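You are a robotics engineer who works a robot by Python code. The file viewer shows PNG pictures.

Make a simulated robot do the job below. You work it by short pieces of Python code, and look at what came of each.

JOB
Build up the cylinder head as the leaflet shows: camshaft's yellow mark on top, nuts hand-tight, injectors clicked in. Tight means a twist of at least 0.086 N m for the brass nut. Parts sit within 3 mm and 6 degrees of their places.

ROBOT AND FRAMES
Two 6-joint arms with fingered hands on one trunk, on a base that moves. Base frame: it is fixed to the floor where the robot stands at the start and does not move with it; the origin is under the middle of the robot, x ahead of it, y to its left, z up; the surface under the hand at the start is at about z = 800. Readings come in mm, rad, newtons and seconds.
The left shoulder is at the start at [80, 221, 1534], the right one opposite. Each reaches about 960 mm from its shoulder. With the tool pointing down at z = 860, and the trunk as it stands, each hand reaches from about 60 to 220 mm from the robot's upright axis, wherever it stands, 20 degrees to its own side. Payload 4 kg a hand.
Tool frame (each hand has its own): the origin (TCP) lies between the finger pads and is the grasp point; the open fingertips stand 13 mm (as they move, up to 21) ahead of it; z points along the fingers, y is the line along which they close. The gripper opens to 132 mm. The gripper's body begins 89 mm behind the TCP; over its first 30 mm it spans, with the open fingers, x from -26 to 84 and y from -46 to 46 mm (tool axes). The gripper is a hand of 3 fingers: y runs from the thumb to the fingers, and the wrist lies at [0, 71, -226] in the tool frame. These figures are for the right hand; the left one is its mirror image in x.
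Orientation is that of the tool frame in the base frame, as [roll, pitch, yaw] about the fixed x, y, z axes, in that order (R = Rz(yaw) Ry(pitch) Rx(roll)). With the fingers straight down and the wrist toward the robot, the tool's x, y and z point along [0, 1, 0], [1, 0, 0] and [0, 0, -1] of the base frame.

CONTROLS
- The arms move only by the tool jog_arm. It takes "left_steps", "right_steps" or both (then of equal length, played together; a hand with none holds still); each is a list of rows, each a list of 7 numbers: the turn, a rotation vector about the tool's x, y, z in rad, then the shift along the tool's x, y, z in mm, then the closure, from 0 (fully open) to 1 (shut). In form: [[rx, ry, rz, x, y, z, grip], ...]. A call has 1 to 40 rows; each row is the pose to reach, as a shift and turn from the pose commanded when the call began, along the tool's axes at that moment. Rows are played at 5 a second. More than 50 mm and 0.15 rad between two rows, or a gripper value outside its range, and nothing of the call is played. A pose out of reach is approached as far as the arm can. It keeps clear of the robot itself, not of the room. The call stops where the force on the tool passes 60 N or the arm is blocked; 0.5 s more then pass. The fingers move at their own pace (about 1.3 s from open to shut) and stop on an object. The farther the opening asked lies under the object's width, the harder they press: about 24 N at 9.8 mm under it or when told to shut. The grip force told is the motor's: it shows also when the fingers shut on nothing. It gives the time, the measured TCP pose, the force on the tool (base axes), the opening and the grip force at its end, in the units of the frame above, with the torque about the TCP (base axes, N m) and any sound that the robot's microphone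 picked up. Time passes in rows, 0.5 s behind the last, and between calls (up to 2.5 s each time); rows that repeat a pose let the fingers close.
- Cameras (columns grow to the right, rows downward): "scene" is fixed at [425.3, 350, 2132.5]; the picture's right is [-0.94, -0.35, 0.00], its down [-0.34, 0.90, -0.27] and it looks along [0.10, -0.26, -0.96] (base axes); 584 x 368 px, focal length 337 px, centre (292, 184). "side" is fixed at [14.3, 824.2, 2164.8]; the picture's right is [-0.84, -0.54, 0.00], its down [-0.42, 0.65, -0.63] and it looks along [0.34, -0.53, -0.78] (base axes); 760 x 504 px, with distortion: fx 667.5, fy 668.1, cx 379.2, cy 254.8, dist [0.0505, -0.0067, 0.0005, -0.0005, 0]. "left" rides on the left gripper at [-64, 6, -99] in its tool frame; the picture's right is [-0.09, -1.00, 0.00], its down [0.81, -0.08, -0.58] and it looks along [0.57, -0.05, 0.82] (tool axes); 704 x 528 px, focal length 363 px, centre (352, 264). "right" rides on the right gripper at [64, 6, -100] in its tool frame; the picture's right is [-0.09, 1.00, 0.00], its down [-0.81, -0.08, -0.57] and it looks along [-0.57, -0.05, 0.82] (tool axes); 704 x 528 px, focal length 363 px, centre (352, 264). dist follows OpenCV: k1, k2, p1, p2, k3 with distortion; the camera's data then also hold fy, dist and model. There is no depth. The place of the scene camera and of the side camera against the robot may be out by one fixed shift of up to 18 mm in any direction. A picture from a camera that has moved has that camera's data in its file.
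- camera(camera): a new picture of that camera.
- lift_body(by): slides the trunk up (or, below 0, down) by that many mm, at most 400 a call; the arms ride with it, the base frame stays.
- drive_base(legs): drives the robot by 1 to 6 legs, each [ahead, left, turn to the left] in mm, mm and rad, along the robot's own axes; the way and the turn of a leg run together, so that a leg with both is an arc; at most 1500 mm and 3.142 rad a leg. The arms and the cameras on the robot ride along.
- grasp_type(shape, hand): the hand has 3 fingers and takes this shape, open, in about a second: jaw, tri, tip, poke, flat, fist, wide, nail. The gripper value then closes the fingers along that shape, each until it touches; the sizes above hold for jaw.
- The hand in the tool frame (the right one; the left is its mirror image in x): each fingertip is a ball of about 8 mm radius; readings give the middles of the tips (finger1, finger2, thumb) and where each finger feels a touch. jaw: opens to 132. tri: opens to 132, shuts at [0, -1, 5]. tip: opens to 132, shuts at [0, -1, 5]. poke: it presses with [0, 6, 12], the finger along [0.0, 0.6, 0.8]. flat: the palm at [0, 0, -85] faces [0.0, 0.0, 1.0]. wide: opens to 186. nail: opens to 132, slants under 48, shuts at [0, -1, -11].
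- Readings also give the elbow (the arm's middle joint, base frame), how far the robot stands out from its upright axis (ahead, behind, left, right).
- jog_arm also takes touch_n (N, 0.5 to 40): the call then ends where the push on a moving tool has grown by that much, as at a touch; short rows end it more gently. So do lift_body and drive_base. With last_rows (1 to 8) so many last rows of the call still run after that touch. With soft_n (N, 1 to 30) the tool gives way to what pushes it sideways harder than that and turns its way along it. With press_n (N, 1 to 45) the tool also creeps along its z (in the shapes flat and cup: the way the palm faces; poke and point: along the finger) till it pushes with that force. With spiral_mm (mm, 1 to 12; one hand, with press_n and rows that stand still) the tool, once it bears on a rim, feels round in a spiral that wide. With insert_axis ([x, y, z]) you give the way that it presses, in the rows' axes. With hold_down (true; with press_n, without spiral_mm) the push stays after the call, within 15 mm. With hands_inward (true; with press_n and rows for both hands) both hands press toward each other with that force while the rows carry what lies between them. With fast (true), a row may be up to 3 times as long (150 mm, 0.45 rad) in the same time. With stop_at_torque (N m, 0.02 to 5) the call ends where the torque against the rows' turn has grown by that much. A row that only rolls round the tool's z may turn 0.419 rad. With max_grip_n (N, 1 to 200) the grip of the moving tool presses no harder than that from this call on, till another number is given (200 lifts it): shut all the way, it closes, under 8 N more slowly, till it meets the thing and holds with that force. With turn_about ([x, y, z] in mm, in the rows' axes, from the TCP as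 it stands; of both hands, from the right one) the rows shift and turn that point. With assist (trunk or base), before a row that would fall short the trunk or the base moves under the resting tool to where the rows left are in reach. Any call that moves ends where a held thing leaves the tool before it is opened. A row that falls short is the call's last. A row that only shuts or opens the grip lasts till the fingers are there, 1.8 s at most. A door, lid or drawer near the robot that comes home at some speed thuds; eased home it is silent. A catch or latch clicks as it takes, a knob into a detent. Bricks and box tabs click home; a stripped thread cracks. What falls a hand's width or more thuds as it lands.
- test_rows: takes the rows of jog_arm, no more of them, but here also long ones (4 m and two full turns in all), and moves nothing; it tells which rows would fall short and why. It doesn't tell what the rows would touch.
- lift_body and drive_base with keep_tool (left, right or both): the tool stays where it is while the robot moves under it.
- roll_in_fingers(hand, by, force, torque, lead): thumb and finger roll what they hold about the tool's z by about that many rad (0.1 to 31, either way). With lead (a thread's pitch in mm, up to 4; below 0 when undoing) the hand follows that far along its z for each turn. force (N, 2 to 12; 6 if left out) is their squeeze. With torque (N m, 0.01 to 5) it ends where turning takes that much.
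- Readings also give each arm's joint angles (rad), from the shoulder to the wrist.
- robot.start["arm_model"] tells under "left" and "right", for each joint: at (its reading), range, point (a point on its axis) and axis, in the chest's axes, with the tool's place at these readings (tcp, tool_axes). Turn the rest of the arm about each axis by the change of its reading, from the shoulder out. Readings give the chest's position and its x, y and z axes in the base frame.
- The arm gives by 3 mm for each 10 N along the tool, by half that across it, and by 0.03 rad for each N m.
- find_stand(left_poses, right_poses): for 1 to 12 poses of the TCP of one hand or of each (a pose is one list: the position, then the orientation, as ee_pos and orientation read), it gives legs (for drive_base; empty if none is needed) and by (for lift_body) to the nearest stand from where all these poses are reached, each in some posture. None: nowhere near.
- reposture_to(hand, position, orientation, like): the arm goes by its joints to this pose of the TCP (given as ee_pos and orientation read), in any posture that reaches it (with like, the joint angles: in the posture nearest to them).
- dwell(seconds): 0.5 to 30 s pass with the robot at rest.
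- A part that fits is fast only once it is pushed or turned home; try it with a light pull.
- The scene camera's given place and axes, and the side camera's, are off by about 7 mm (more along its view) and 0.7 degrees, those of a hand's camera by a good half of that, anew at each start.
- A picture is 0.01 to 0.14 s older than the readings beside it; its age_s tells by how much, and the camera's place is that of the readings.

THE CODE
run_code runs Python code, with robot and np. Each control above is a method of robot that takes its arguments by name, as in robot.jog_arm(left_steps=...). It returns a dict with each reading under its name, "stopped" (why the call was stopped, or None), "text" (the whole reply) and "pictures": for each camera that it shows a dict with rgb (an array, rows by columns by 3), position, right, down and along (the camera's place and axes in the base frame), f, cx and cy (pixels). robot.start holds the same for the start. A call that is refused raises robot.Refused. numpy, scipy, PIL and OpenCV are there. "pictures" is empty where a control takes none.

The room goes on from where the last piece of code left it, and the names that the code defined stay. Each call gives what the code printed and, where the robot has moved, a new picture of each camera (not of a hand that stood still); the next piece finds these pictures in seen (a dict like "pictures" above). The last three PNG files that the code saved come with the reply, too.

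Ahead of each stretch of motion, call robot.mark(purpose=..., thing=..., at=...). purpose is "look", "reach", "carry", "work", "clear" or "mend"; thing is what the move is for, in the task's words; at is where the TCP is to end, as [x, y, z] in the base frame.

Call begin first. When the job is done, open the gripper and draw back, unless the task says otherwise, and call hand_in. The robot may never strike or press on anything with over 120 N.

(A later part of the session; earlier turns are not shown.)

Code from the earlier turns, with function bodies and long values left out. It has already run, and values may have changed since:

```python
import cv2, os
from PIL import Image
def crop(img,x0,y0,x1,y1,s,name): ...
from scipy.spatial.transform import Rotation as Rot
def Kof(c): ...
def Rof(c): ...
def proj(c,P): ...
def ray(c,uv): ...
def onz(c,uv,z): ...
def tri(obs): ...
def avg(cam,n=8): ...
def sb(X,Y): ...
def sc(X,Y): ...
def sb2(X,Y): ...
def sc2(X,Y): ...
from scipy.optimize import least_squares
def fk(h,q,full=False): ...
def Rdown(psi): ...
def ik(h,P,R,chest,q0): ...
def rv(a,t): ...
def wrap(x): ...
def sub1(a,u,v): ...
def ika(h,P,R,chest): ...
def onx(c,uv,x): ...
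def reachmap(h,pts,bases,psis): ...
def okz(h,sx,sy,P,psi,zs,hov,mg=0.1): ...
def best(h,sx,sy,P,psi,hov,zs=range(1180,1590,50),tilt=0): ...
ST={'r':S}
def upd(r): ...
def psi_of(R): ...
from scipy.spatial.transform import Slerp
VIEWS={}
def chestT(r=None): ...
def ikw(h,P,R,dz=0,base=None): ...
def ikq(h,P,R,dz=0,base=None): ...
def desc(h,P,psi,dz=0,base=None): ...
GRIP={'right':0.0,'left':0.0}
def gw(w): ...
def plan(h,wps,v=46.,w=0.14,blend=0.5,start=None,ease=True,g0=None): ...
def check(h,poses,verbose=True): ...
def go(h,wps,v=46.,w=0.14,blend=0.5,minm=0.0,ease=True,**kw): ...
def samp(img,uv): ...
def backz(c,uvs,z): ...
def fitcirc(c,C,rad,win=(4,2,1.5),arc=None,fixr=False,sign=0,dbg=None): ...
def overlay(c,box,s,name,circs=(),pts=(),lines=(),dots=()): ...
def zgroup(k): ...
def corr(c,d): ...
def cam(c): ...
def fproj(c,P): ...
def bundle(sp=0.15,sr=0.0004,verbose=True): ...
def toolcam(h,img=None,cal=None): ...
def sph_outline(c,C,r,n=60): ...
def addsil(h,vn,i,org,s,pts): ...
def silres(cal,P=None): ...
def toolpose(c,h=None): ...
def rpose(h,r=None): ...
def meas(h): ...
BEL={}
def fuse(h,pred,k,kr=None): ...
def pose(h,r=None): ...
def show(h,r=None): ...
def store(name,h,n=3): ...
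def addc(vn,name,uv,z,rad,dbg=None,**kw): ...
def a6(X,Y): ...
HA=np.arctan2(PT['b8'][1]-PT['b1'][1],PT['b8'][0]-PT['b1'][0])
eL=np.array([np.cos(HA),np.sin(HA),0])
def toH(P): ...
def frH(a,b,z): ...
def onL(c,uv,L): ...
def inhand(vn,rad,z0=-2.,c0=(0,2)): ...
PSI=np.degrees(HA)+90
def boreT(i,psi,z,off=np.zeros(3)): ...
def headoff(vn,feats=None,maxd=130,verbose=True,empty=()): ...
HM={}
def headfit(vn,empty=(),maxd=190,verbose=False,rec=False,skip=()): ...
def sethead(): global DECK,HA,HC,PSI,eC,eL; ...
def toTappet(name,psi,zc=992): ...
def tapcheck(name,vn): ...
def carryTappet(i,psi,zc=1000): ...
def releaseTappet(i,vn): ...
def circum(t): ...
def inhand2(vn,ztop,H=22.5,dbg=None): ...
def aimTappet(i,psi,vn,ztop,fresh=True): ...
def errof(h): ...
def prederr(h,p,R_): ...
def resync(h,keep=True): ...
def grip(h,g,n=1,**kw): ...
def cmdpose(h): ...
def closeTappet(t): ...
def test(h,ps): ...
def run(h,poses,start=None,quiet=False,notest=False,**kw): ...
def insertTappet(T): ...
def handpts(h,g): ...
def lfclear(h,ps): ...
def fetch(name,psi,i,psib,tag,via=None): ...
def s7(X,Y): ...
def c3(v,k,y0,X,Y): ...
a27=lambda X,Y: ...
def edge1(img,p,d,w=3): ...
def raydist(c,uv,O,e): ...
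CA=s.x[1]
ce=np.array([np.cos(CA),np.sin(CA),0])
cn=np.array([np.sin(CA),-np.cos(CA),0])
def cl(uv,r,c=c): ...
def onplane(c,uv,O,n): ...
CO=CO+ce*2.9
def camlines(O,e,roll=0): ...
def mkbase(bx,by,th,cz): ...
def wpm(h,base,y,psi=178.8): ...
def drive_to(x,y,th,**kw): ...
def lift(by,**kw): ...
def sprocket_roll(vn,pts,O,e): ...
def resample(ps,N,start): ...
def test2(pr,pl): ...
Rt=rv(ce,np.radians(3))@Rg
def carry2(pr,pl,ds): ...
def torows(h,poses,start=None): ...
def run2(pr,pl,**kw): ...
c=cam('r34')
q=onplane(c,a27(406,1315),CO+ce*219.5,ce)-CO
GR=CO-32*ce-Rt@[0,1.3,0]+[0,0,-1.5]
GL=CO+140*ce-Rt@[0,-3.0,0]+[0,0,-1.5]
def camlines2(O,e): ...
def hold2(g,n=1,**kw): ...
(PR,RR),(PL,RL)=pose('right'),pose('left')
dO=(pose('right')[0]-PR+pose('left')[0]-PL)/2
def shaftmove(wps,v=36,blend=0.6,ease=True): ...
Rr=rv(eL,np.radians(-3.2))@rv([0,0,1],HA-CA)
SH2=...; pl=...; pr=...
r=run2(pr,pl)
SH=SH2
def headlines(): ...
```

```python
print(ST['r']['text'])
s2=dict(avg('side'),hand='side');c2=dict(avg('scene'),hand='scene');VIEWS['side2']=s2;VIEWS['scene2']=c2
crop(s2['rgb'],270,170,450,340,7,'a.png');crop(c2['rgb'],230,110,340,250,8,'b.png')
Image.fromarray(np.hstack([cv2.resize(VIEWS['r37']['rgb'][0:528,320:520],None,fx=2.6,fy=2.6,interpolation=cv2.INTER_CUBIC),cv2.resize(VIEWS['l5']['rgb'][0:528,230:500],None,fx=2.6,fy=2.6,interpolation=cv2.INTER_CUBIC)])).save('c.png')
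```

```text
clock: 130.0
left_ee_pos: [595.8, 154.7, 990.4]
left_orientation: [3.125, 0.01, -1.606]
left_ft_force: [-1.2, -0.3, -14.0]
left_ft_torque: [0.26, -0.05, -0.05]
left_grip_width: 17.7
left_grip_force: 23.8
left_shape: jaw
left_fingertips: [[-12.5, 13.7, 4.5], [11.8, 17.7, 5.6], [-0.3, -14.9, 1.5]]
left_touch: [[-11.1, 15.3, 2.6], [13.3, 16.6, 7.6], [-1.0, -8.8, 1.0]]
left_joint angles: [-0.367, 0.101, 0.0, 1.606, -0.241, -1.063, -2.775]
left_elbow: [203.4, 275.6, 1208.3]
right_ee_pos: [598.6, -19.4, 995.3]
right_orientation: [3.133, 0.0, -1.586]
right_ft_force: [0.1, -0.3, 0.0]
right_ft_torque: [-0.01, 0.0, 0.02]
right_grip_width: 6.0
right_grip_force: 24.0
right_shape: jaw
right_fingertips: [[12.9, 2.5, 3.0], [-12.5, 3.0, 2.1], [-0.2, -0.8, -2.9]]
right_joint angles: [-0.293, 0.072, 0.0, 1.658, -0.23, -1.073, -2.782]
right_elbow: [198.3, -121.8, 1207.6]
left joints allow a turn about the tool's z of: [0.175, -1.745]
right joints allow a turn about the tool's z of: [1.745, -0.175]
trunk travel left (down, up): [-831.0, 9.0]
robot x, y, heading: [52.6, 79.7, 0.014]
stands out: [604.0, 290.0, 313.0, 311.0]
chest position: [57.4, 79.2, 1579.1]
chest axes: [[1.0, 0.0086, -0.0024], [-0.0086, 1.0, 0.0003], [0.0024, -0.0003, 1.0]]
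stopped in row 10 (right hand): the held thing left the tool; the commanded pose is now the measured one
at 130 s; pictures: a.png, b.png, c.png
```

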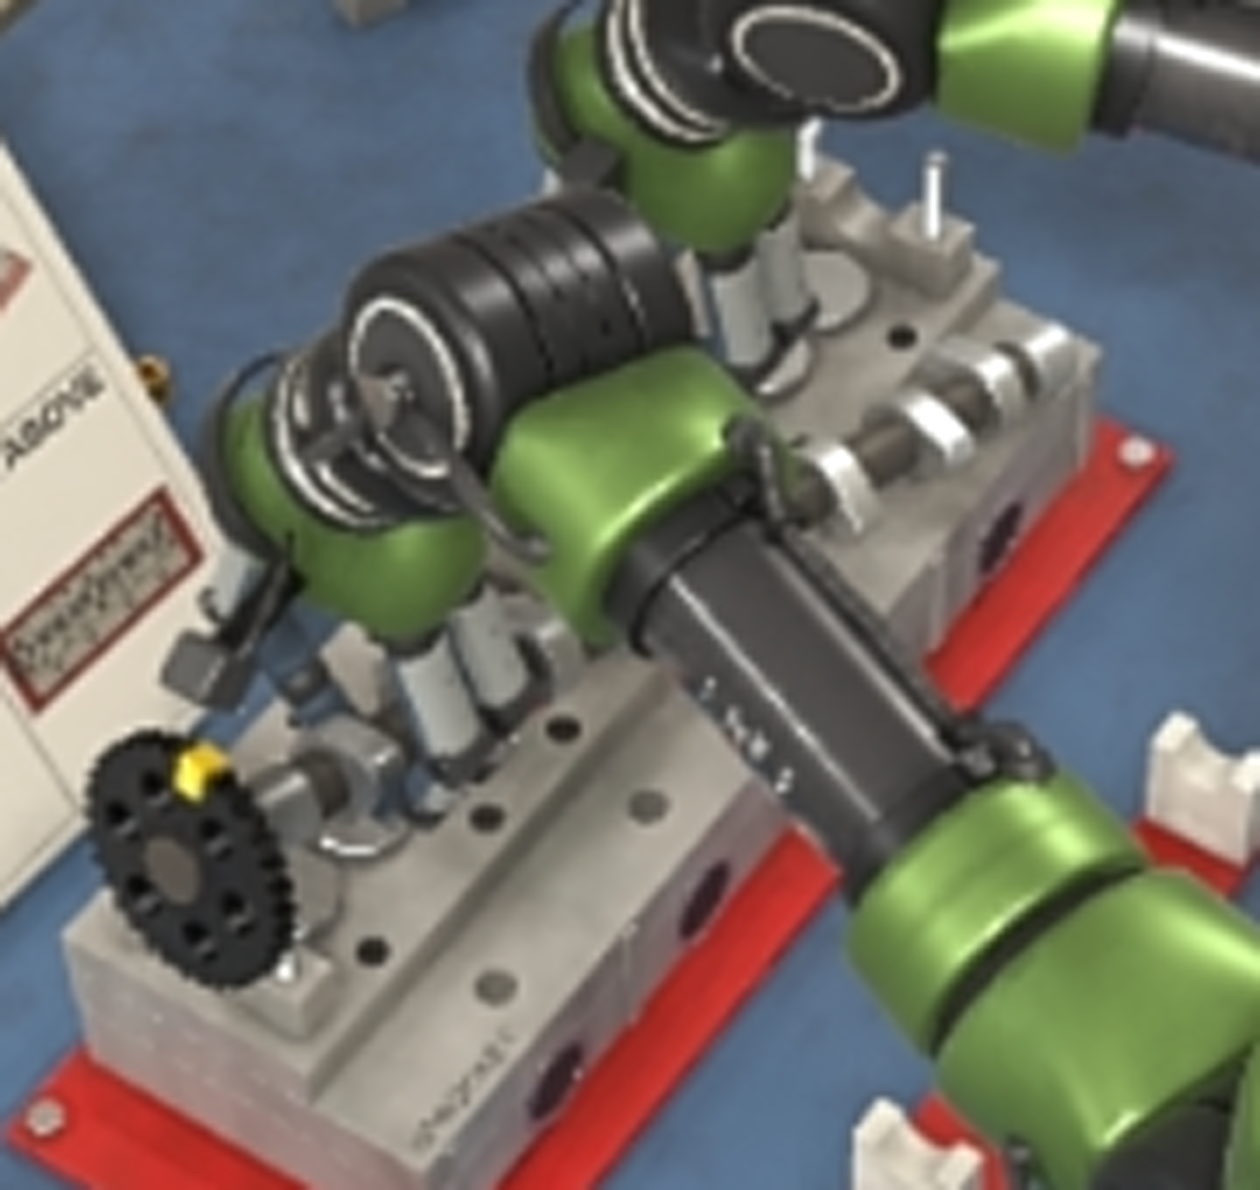

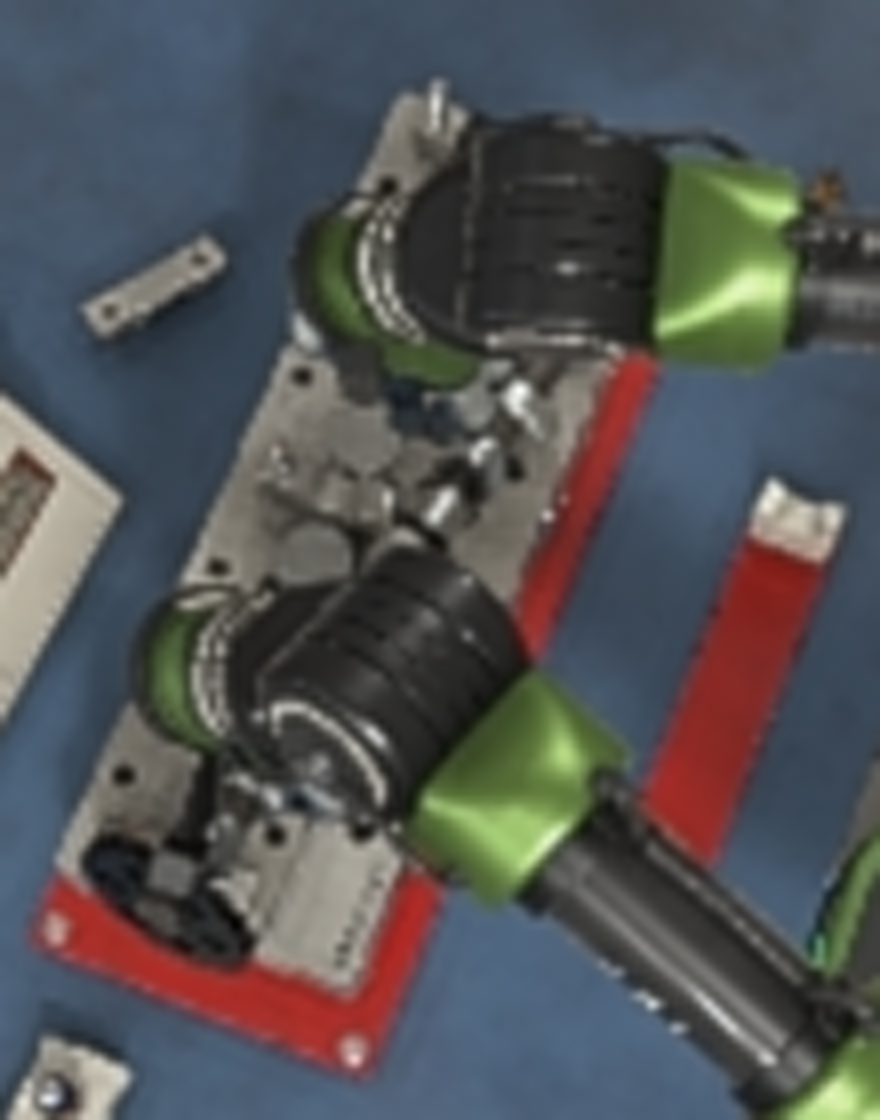

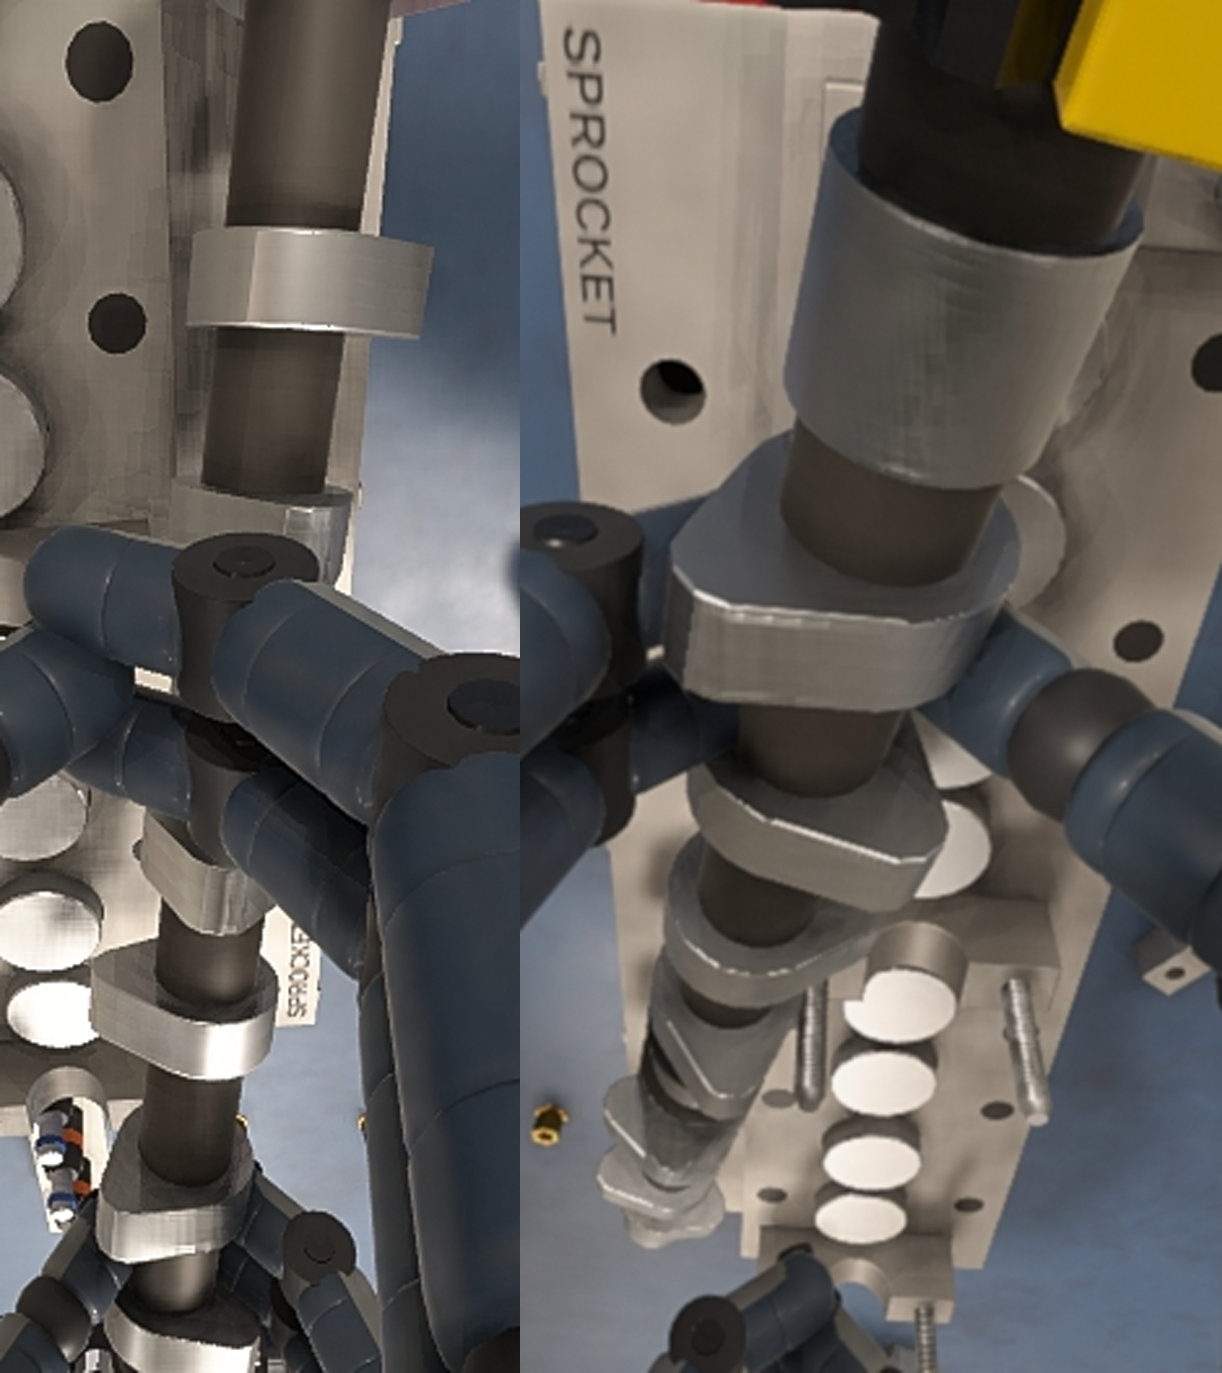

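```python
headfit('r37',maxd=250)
cR=cam('r37');cL=cam('l5');cS=cam('side2')
rc=lambda X,Y:(320+X/2.6,Y/2.6);lc=lambda X,Y:(230+(X-520)/2.6,Y/2.6)
def frame(x):
    e=np.array([np.cos(x[3])*np.cos(x[4]),np.sin(x[3])*np.cos(x[4]),np.sin(x[4])]);n=np.cross(e,[0,0,1.]);n/=np.linalg.norm(n);return x[:3],e,n,np.cross(n,e)
def circdist(c,uv,O,e,n,up,l,r_):
    th=np.linspace(-np.pi/2,np.pi/2,181);q=fproj(c,O+e*l+r_*(np.outer(np.sin(th),n)+np.outer(np.cos(th),up)))
    d=np.linalg.norm(q-uv,axis=1);k=np.clip(d.argmin(),1,179);t=q[k+1]-q[k-1];t/=np.linalg.norm(t);return t[0]*(uv[1]-q[k,1])-t[1]*(uv[0]-q[k,0])
coreR=[edge1(cR['rgb'],rc(*p),(1,0),1.5) for p in [(243,10),(389,10),(228,210),(361,210),(215,350),(341,350),(203,475),(325,475),(158,960),(257,960),(143,1120),(236,1120),(133,1280),(216,1280)]]
def f(x):
    O,e,n,up=frame(x)
    res=[(raydist(cR,u,O,e)-10.8)/0.25 for u in coreR]
    res+=[circdist(cR,rc(*p),O,e,n,up,l,16)/0.7 for p,l in [((250,229),-78.7),((240,326),-65.3),((215,1030),65.3),((215,1080),78.7)]]
    res+=[(raydist(cL,lc(*p),O,e)-r_)/1.2 for p,r_ in [((783,500),10.8),((990,510),10.8),((740,725),10.8),((893,735),10.8),((800,320),13),((1095,330),13)]]
    res+=[circdist(cL,lc(*p),O,e,n,up,l,13)/4 for p,l in [((985,245),202),((930,487),182.5)]]
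    res+=list((proj(cS,O-192*e)[0]-[270+1040/7,170+355/7])/0.7)+list((proj(cS,O+228*e)[0]-[270+170/7,170+868/7])/0.7)
    return np.array(res)
s=least_squares(f,[574,20,952,np.radians(81),np.radians(16)],loss='soft_l1');print(s.x[:3],np.degrees(s.x[3:]),np.round(s.fun,1))
SO,se,sn,su=frame(s.x)
for l in(-202,-192,-160,-96,-52,0,140,224): print(l,SO+se*l,toH(SO+se*l))
P,R=pose('left');print('shaft L at left hand',(P-SO)@se,'axis in left tool',R.T@(SO+se*((P-SO)@se)-P))
Image.fromarray(np.hstack([overlay(cam(v),(200,0,520,528),2.2,None,lines=camlines2(SO,se)) for v in('r37','l5')])).save('a.png')
q=onplane(cS,(270+197/7,170+772/7),SO+se*226,se)-SO;print('roll side',np.degrees(np.arctan2(q@sn,q@su)))
```

```text
headfit [ 0.25  0.44 -1.33] yaw 0.02 deg ['h2a', 'h2b', 'h3a', 'h3b', 'h6a'] rms 0.41 
[571.2   18.37 952.56] [80.37 15.52] [ 0.1 -0.1 -0.  -0.  -1.9 -0.1  0.  -0.4 -0.2 -1.7 -2.3 -0.7 -3.3  0.2  0.3 -0.7 -0.5  1.8 -1.4  0.9 -2.3  1.3 -1.5  0.7 -0.2  1.5 -1.9  1.4  2.3 -0.8]
-202 [ 538.64 -173.52  898.53] [ -79.8  -187.15   -4.6 ]
-192 [ 540.25 -164.02  901.2 ] [ -78.38 -177.62   -1.93]
-160 [ 545.41 -133.62  909.76] [ -73.84 -147.12    6.63]
-96 [555.73 -72.83 926.88] [-64.76 -86.12  23.75]
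-52 [562.82 -31.03 938.65] [-58.51 -44.19  35.52]
0 [571.2   18.37 952.56] [-51.13   5.37  49.43]
140 [593.77 151.37 990.01] [-31.26 138.8   86.88]
224 [ 607.31  231.17 1012.48] [-19.34 218.85 109.35]
shaft L at left hand 142.98483298470603 axis in left tool [-0.2   2.28 -0.39]
roll side 0.42256317987838427
at 130 s; pictures: a.png
```

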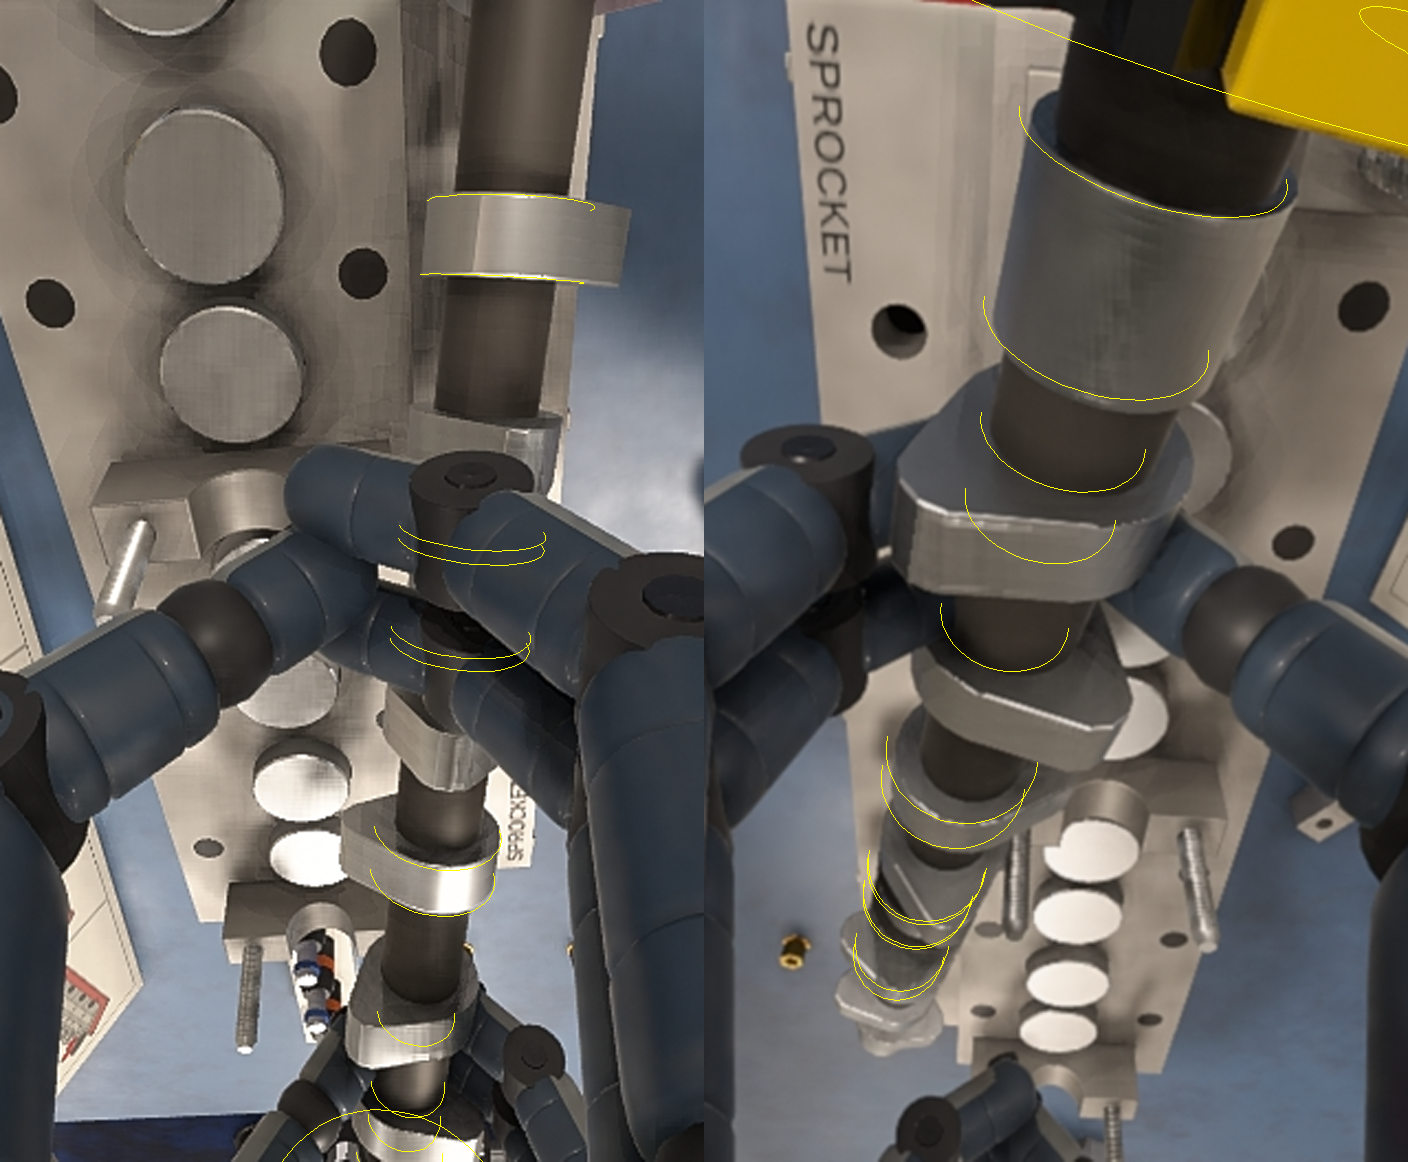

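```python
def simlag(h,start,ps,tau=0.125):
    cp,cR_=chestT();A=[start]+[p[:2] for p in ps];k=np.arange(len(A))*0.2;t=np.arange(0,k[-1]+0.8,0.1);tt=np.minimum(t,k[-1])
    sl=Slerp(k,Rot.from_matrix(np.array([a[1] for a in A])));Pp=np.array([a[0] for a in A])
    Q=np.array([ikq(h,[np.interp(x,k,Pp[:,i]) for i in range(3)],sl(x).as_matrix())[0] for x in tt])
    q1=Q[0].copy();q2=q1.copy();out=[]
    for q in Q:
        for i in range(10): q1+=(q-q1)*0.01/tau;q2+=(q1-q2)*0.01/tau
        out.append(cR_@fk(h,q2)[0]+cp)
    return np.array(out)
a=simlag('right',VIEWS['r36']['pose'],pr);b=simlag('left',VIEWS['l4']['pose'],pl);d=b-a
print(np.round(d-d[0],1)[::2].T)
def Rshaft(e,pitchfrac=1.0):
    n=np.cross(e,[0,0,1.]);n/=np.linalg.norm(n);up=np.cross(n,e);R=np.column_stack([-e,-n,-up]);return R
print(Rshaft(eL),Rdown(PSI))
Rs=Rshaft(se);Rlev=Rshaft(eL)@Rs.T
PL,RL=pose('left')
for L in (-32,-47):
  for fr in (1,0.6,0.3):
    Rr_=rv(sn,-np.radians(15.5*(1-fr)))@Rs;G=SO+se*L-su*3
    m=[ikq('right',G,Rr_)]+[ikq('right',frH(c_,L,z),Rlev@Rr_) for c_,z in((-30,85),(0,85),(0,22))]
    print(L,fr,['%.2fj%d'%s[1:3] if s else 'X' for s in m])
for fr in (1,0.7,0):
    Rl=Rot.from_rotvec(Rot.from_matrix(Rlev).as_rotvec()*fr).as_matrix()@RL
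    print('left',fr,['%.2fj%d'%s[1:3] if s else 'X' for s in [ikq('left',frH(c_,142,z),Rl) for c_,z in((-30,87),(0,87),(0,23))]],psi_of(Rl),Rl[:,2])
```

```text
[[ 0.  -0.  -0.  -0.  -0.  -0.1 -0.1 -0.1 -0.2 -0.2 -0.2 -0.2 -0.3 -0.3]
 [ 0.  -0.  -0.2 -0.5 -1.  -1.4 -1.6 -1.6 -1.5 -1.1 -0.5 -0.2 -0.1 -0. ]
 [ 0.   0.   0.  -0.  -0.  -0.1 -0.1 -0.1 -0.2 -0.2 -0.2 -0.2 -0.2 -0.2]]
[[-0.02 -1.    0.  ]
 [-1.    0.02 -0.  ]
 [-0.   -0.   -1.  ]] [[-0.02 -1.    0.  ]
 [-1.    0.02  0.  ]
 [-0.    0.   -1.  ]]
-32 1 ['0.39j6', '0.24j6', '0.22j6', '0.28j6']
-32 0.6 ['0.46j6', '0.28j6', '0.26j6', '0.34j6']
-32 0.3 ['0.50j6', '0.30j6', '0.28j6', '0.39j6']
-47 1 ['0.34j6', '0.20j6', '0.18j6', '0.23j6']
-47 0.6 ['0.42j6', '0.24j6', '0.22j6', '0.30j6']
-47 0.3 ['0.46j6', '0.27j6', '0.25j6', '0.35j6']
left 1 ['0.31j6', '0.29j6', '0.29j6'] -173.74360215426591 [-0.02 -0.26 -0.96]
left 0.7 ['0.29j6', '0.27j6', '0.29j6'] -176.0699939769931 [-0.02 -0.18 -0.98]
left 0 ['0.23j6', '0.21j6', '0.27j6'] 178.29601312121343 [-0.01  0.01 -1.  ]
at 130 s; pictures: none, as the robot has not moved
```

```python
LG=-47.5
Rs=Rshaft(se);G=SO+se*LG-Rs@[0,-1,-5]
robot.mark(purpose='mend',thing='camshaft',at=G.tolist())
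ps=plan('right',[(G+su*52,Rs,gw(58)),(G+su*20,Rs,gw(58)),(G,Rs,gw(58))],v=22,w=0.09,blend=0.4);ps[0]=(ps[0][0],ps[0][1],gw(40));ps[1]=(ps[1][0],ps[1][1],gw(58))
check('right',ps)
for p,r_,g in ps: print(np.array([(p-SO)@a for a in(se,sn,su)]),132*(1-g))
r=run('right',ps);show('left')
store('r38','right')
overlay(cam('r38'),(220,0,500,528),2.6,'a.png',lines=camlines2(SO,se));
```

```text
7 rows; min margin 0.24 j6 at row 0; elbow min 1202; max joint step 0.07
[-24.93  27.16  49.78] 39.99999999999999
[-32.54  17.66  48.84] 58.00000000000001
[-40.15   8.17  47.88] 42.30616203904501
[-46.38   0.4   43.24] 58.00000000000001
[-47.49  -0.99  24.88] 58.00000000000001
[-47.5   -1.     3.54] 58.00000000000001
[-47.5  -1.   -5. ] 58.00000000000001
right t 132.7 stop: None P [563.05 -25.37 935.62] psi 170.41 z [0.0462, 0.2656] inn [ 0.56 -0.22  1.22] F [-0.2, 0.3, 0.5] T [0.02, 0.02, -0.05] w 57.2 gf 0.0
   tips [[12.1, 37.1, 5.2], [-11.7, 37.2, 5.2], [-0.2, -38.1, 4.6]] chest z 1577.9 {'left_touch': [[-11.6, 15.1, 2.5], [13.9, 17.8, 8.3], [-1.3, -9.9, 0.9]]}
left t 132.7 stop: None P [596.52 153.94 990.39] psi 178.30 z [-0.0146, 0.0068] inn [0.01 0.33 0.71] F [0.4, -0.2, -15.2] T [0.18, -0.02, -0.14] w 17.2 gf 24.4
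   tips [[-12.5, 13.7, 4.5], [11.9, 16.7, 6.6], [0.4, -15.5, 2.8]] chest z 1577.9 {'left_touch': [[-11.6, 15.1, 2.5], [13.9, 17.8, 8.3], [-1.3, -9.9, 0.9]]}
at 133 s; pictures: scene, right, side, a.png
```

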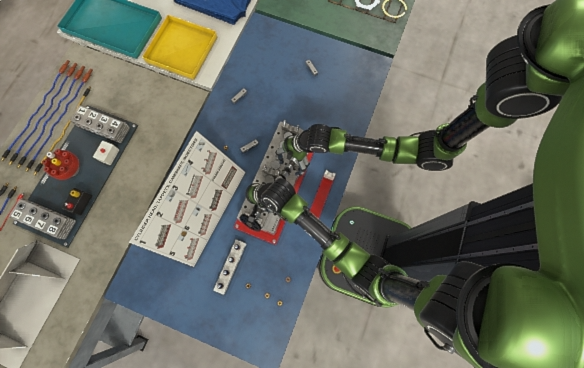

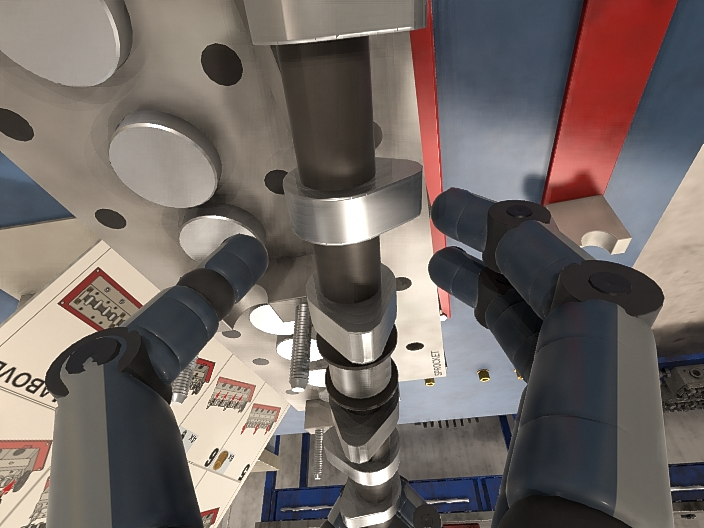

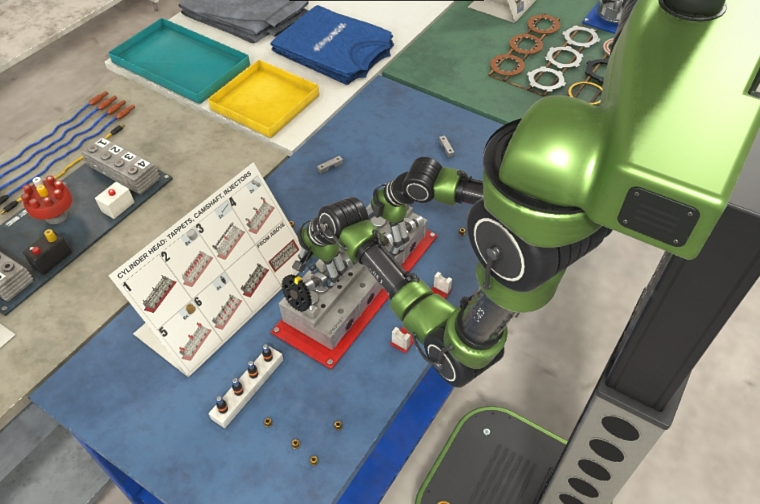

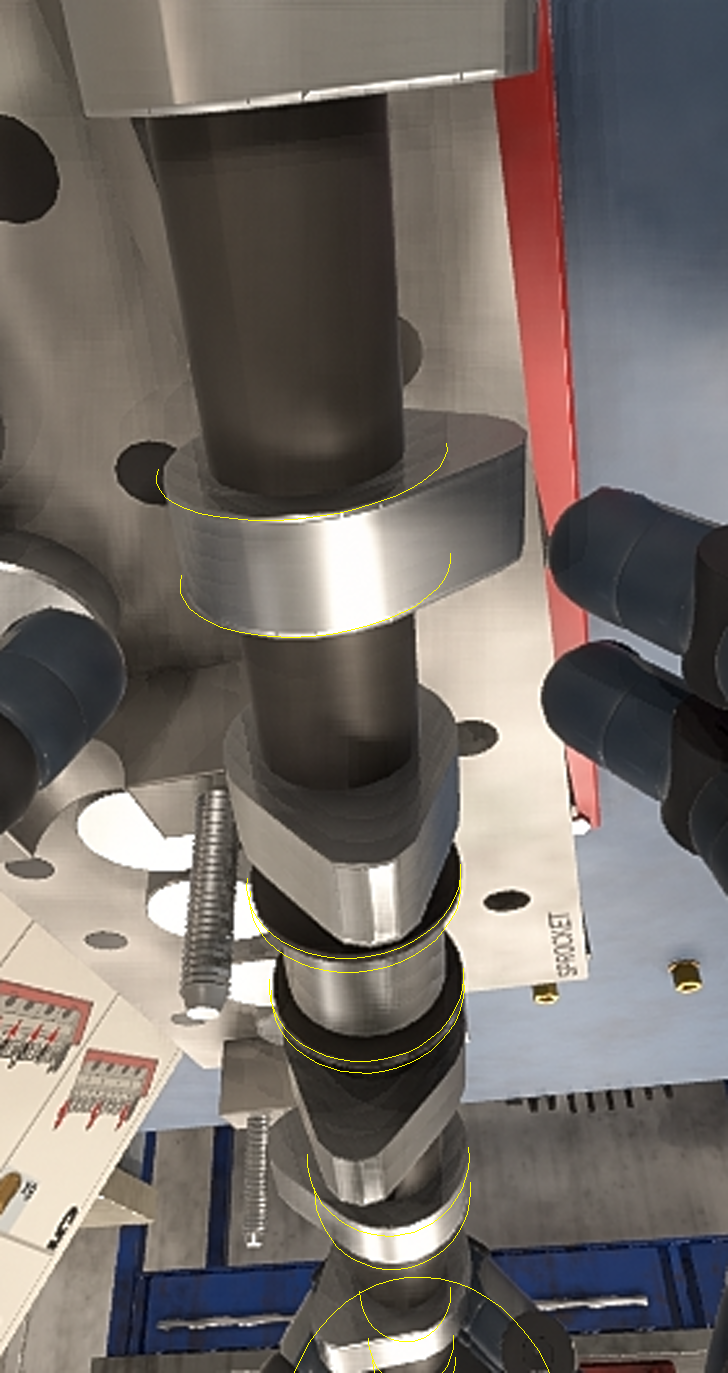

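```python
fuse('left',BEL['left'],np.full(3,0.3));store('l6','left')
a=VIEWS['l5']['rgb'];b=VIEWS['l6']['rgb']
Image.fromarray(np.hstack([cv2.resize(x[0:420,230:500],None,fx=2.6,fy=2.6,interpolation=cv2.INTER_CUBIC) for x in(a,b)])).save('a.png')
def shiftof(a,b,box):
    x0,y0,x1,y1=box;g=lambda im:cv2.cvtColor(im,cv2.COLOR_RGB2GRAY).astype(np.float32)
    m=cv2.matchTemplate(g(b)[y0-14:y1+14,x0-14:x1+14],g(a)[y0:y1,x0:x1],cv2.TM_CCOEFF_NORMED);k=np.unravel_index(m.argmax(),m.shape)
    i,j=np.clip(k,1,27);sub=lambda l,c_,r_:(l-r_)/(2*(l-2*c_+r_))
    return round(float(j-14+sub(*m[i,j-1:j+2])),2),round(float(i-14+sub(*m[i-1:i+2,j])),2),round(float(m.max()),2)
for box in [(300,215,400,275),(345,80,450,185),(305,305,385,345),(440,30,500,65)]: print(box,shiftof(a,b,box))
```

```text
(300, 215, 400, 275) (1.22, 0.05, 0.79)
(345, 80, 450, 185) (4.71, -0.08, 0.38)
(305, 305, 385, 345) (1.59, 0.14, 0.84)
(440, 30, 500, 65) (11.44, -0.16, 0.97)
at 133 s; pictures: a.png
```

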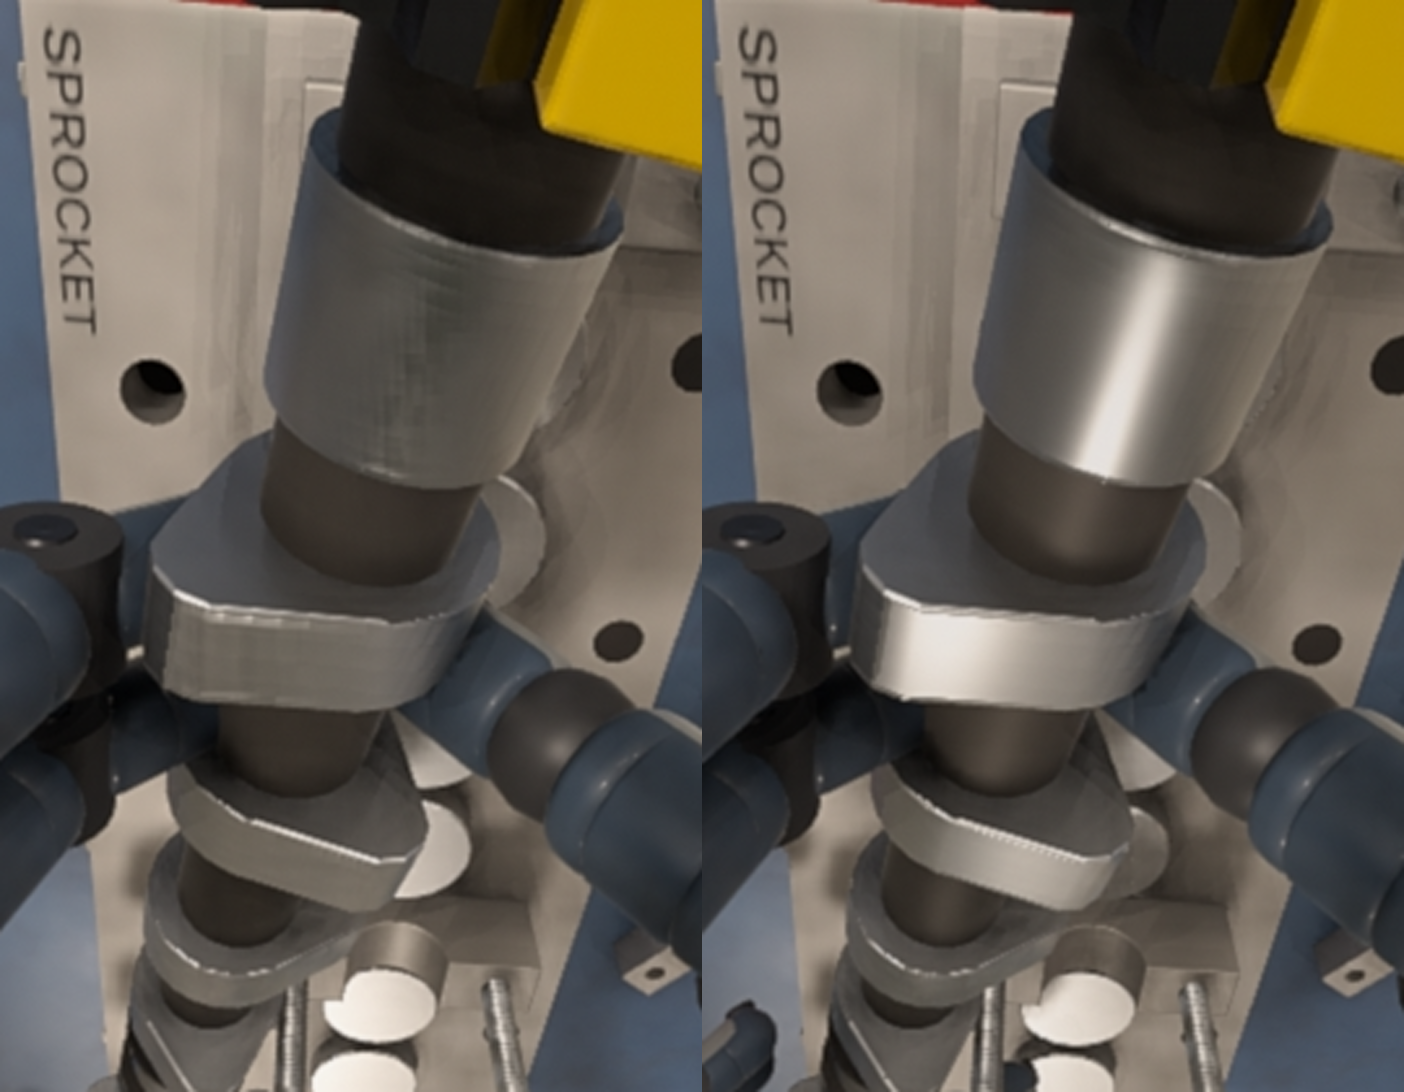

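```python
P,R=pose('right');G2=P-su*1.5+se*0.3
r=run('right',[(G2,R,gw(50)),(G2,R,1.0)],max_grip_n=200);fuse('left',BEL['left'],np.full(3,0.2));show('left')
store('r39','right')
overlay(cam('r39'),(220,0,500,528),2.6,'a.png',lines=camlines2(SO,se));
```

```text
right t 134.9 stop: None P [563.15 -24.64 934.14] psi 170.40 z [0.046, 0.266] inn [-0.1   0.31 -0.78] F [-1.2, 3.2, 1.0] T [-0.02, 0.03, -0.09] w 14.9 gf 5.0
   tips [[11.3, 13.1, 6.5], [-11.4, 21.4, 5.3], [0.2, -18.2, 5.3]] chest z 1577.9 {'left_touch': [[-11.8, 14.2, 2.7], [13.6, 17.5, 7.8], [-1.9, -10.0, 1.9]], 'right_touch': [[15.9, 16.0, 0.9], None, [-5.5, -13.0, 2.3]]}
left t 134.9 stop: None P [596.6  154.37 989.91] psi 178.22 z [-0.0154, 0.0084] inn [ 0.11  0.6  -0.7 ] F [0.1, 0.1, -14.0] T [0.23, 0.0, -0.1] w 17.2 gf 24.0
   tips [[-12.5, 13.7, 4.5], [11.9, 16.7, 6.6], [-0.1, -16.0, 2.6]] chest z 1577.9 {'left_touch': [[-11.8, 14.2, 2.7], [13.6, 17.5, 7.8], [-1.9, -10.0, 1.9]], 'right_touch': [[15.9, 16.0, 0.9], None, [-5.5, -13.0, 2.3]]}
at 135 s; pictures: scene, right, side, a.png
```

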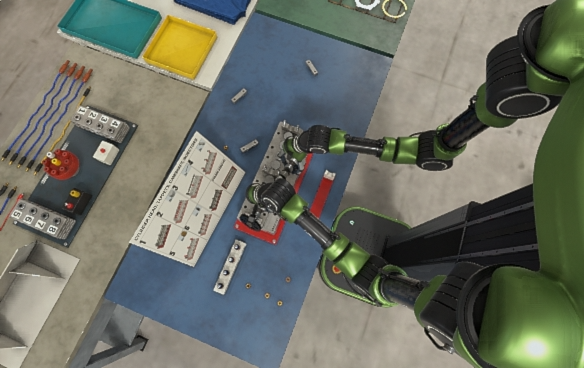

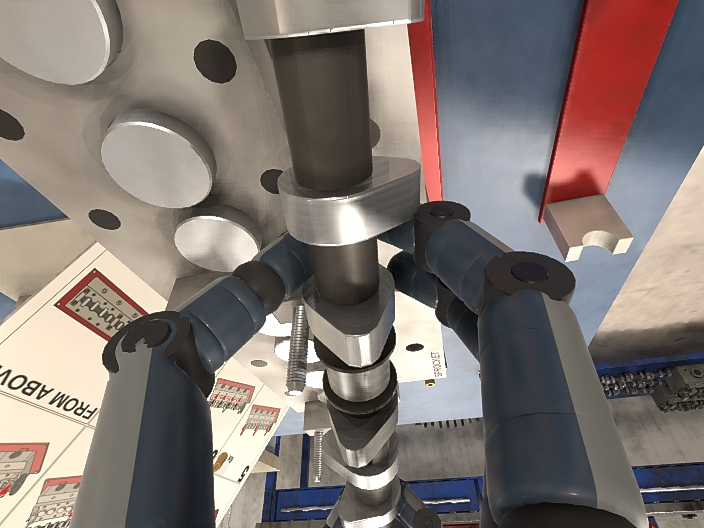

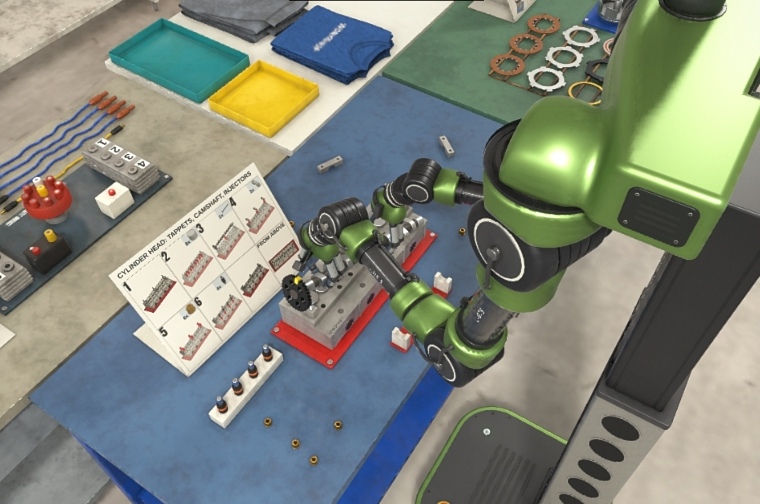

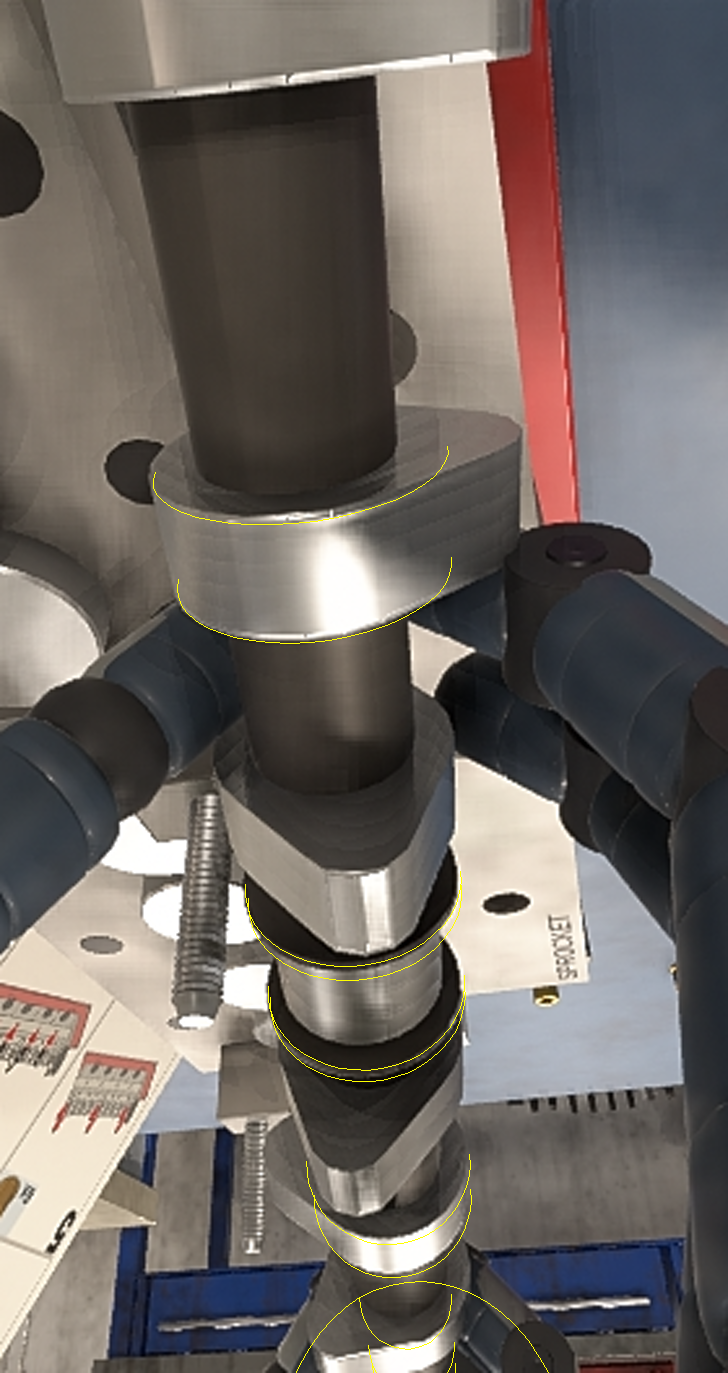

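```python
r=grip('right',1.0,n=3);show('left')
store('r40','right');crop(VIEWS['r40']['rgb'],220,130,500,400,4,'a.png')
```

```text
right t 135.7 stop: None P [563.2  -24.62 929.97] psi 170.37 z [0.0456, 0.2663] inn [ 0.33  0.12 -4.16] F [1.5, 2.3, -2.5] T [0.02, 0.07, -0.12] w 14.8 gf 24.1
   tips [[11.9, 9.6, 5.3], [-11.7, 16.7, 4.6], [-0.5, -13.3, 2.0]] chest z 1578.2 {'left_mean force': [-1.35, -2.05, -12.59], 'left_touch': [[-12.0, 13.7, 2.9], [13.0, 16.9, 8.0], [-0.8, -9.9, 1.8]], 'right_mean force': [1.23, 2.48, -1.08], 'right_touch': [[12.8, 7.5, -0.7], [-11.9, 11.8, 0.2], [-1.3, -9.3, -2.7]]}
left t 135.7 stop: None P [596.6  154.37 989.91] psi 178.22 z [-0.0154, 0.0084] inn [ 0.11  0.6  -0.7 ] F [-2.5, -3.8, -12.3] T [0.23, -0.02, -0.1] w 17.1 gf 23.7
   tips [[-12.5, 13.7, 4.5], [12.1, 18.4, 6.0], [0.0, -15.3, 3.8]] chest z 1578.2 {'left_mean force': [-1.35, -2.05, -12.59], 'left_touch': [[-12.0, 13.7, 2.9], [13.0, 16.9, 8.0], [-0.8, -9.9, 1.8]], 'right_mean force': [1.23, 2.48, -1.08], 'right_touch': [[12.8, 7.5, -0.7], [-11.9, 11.8, 0.2], [-1.3, -9.3, -2.7]]}
at 136 s; pictures: scene, right, side, a.png
```

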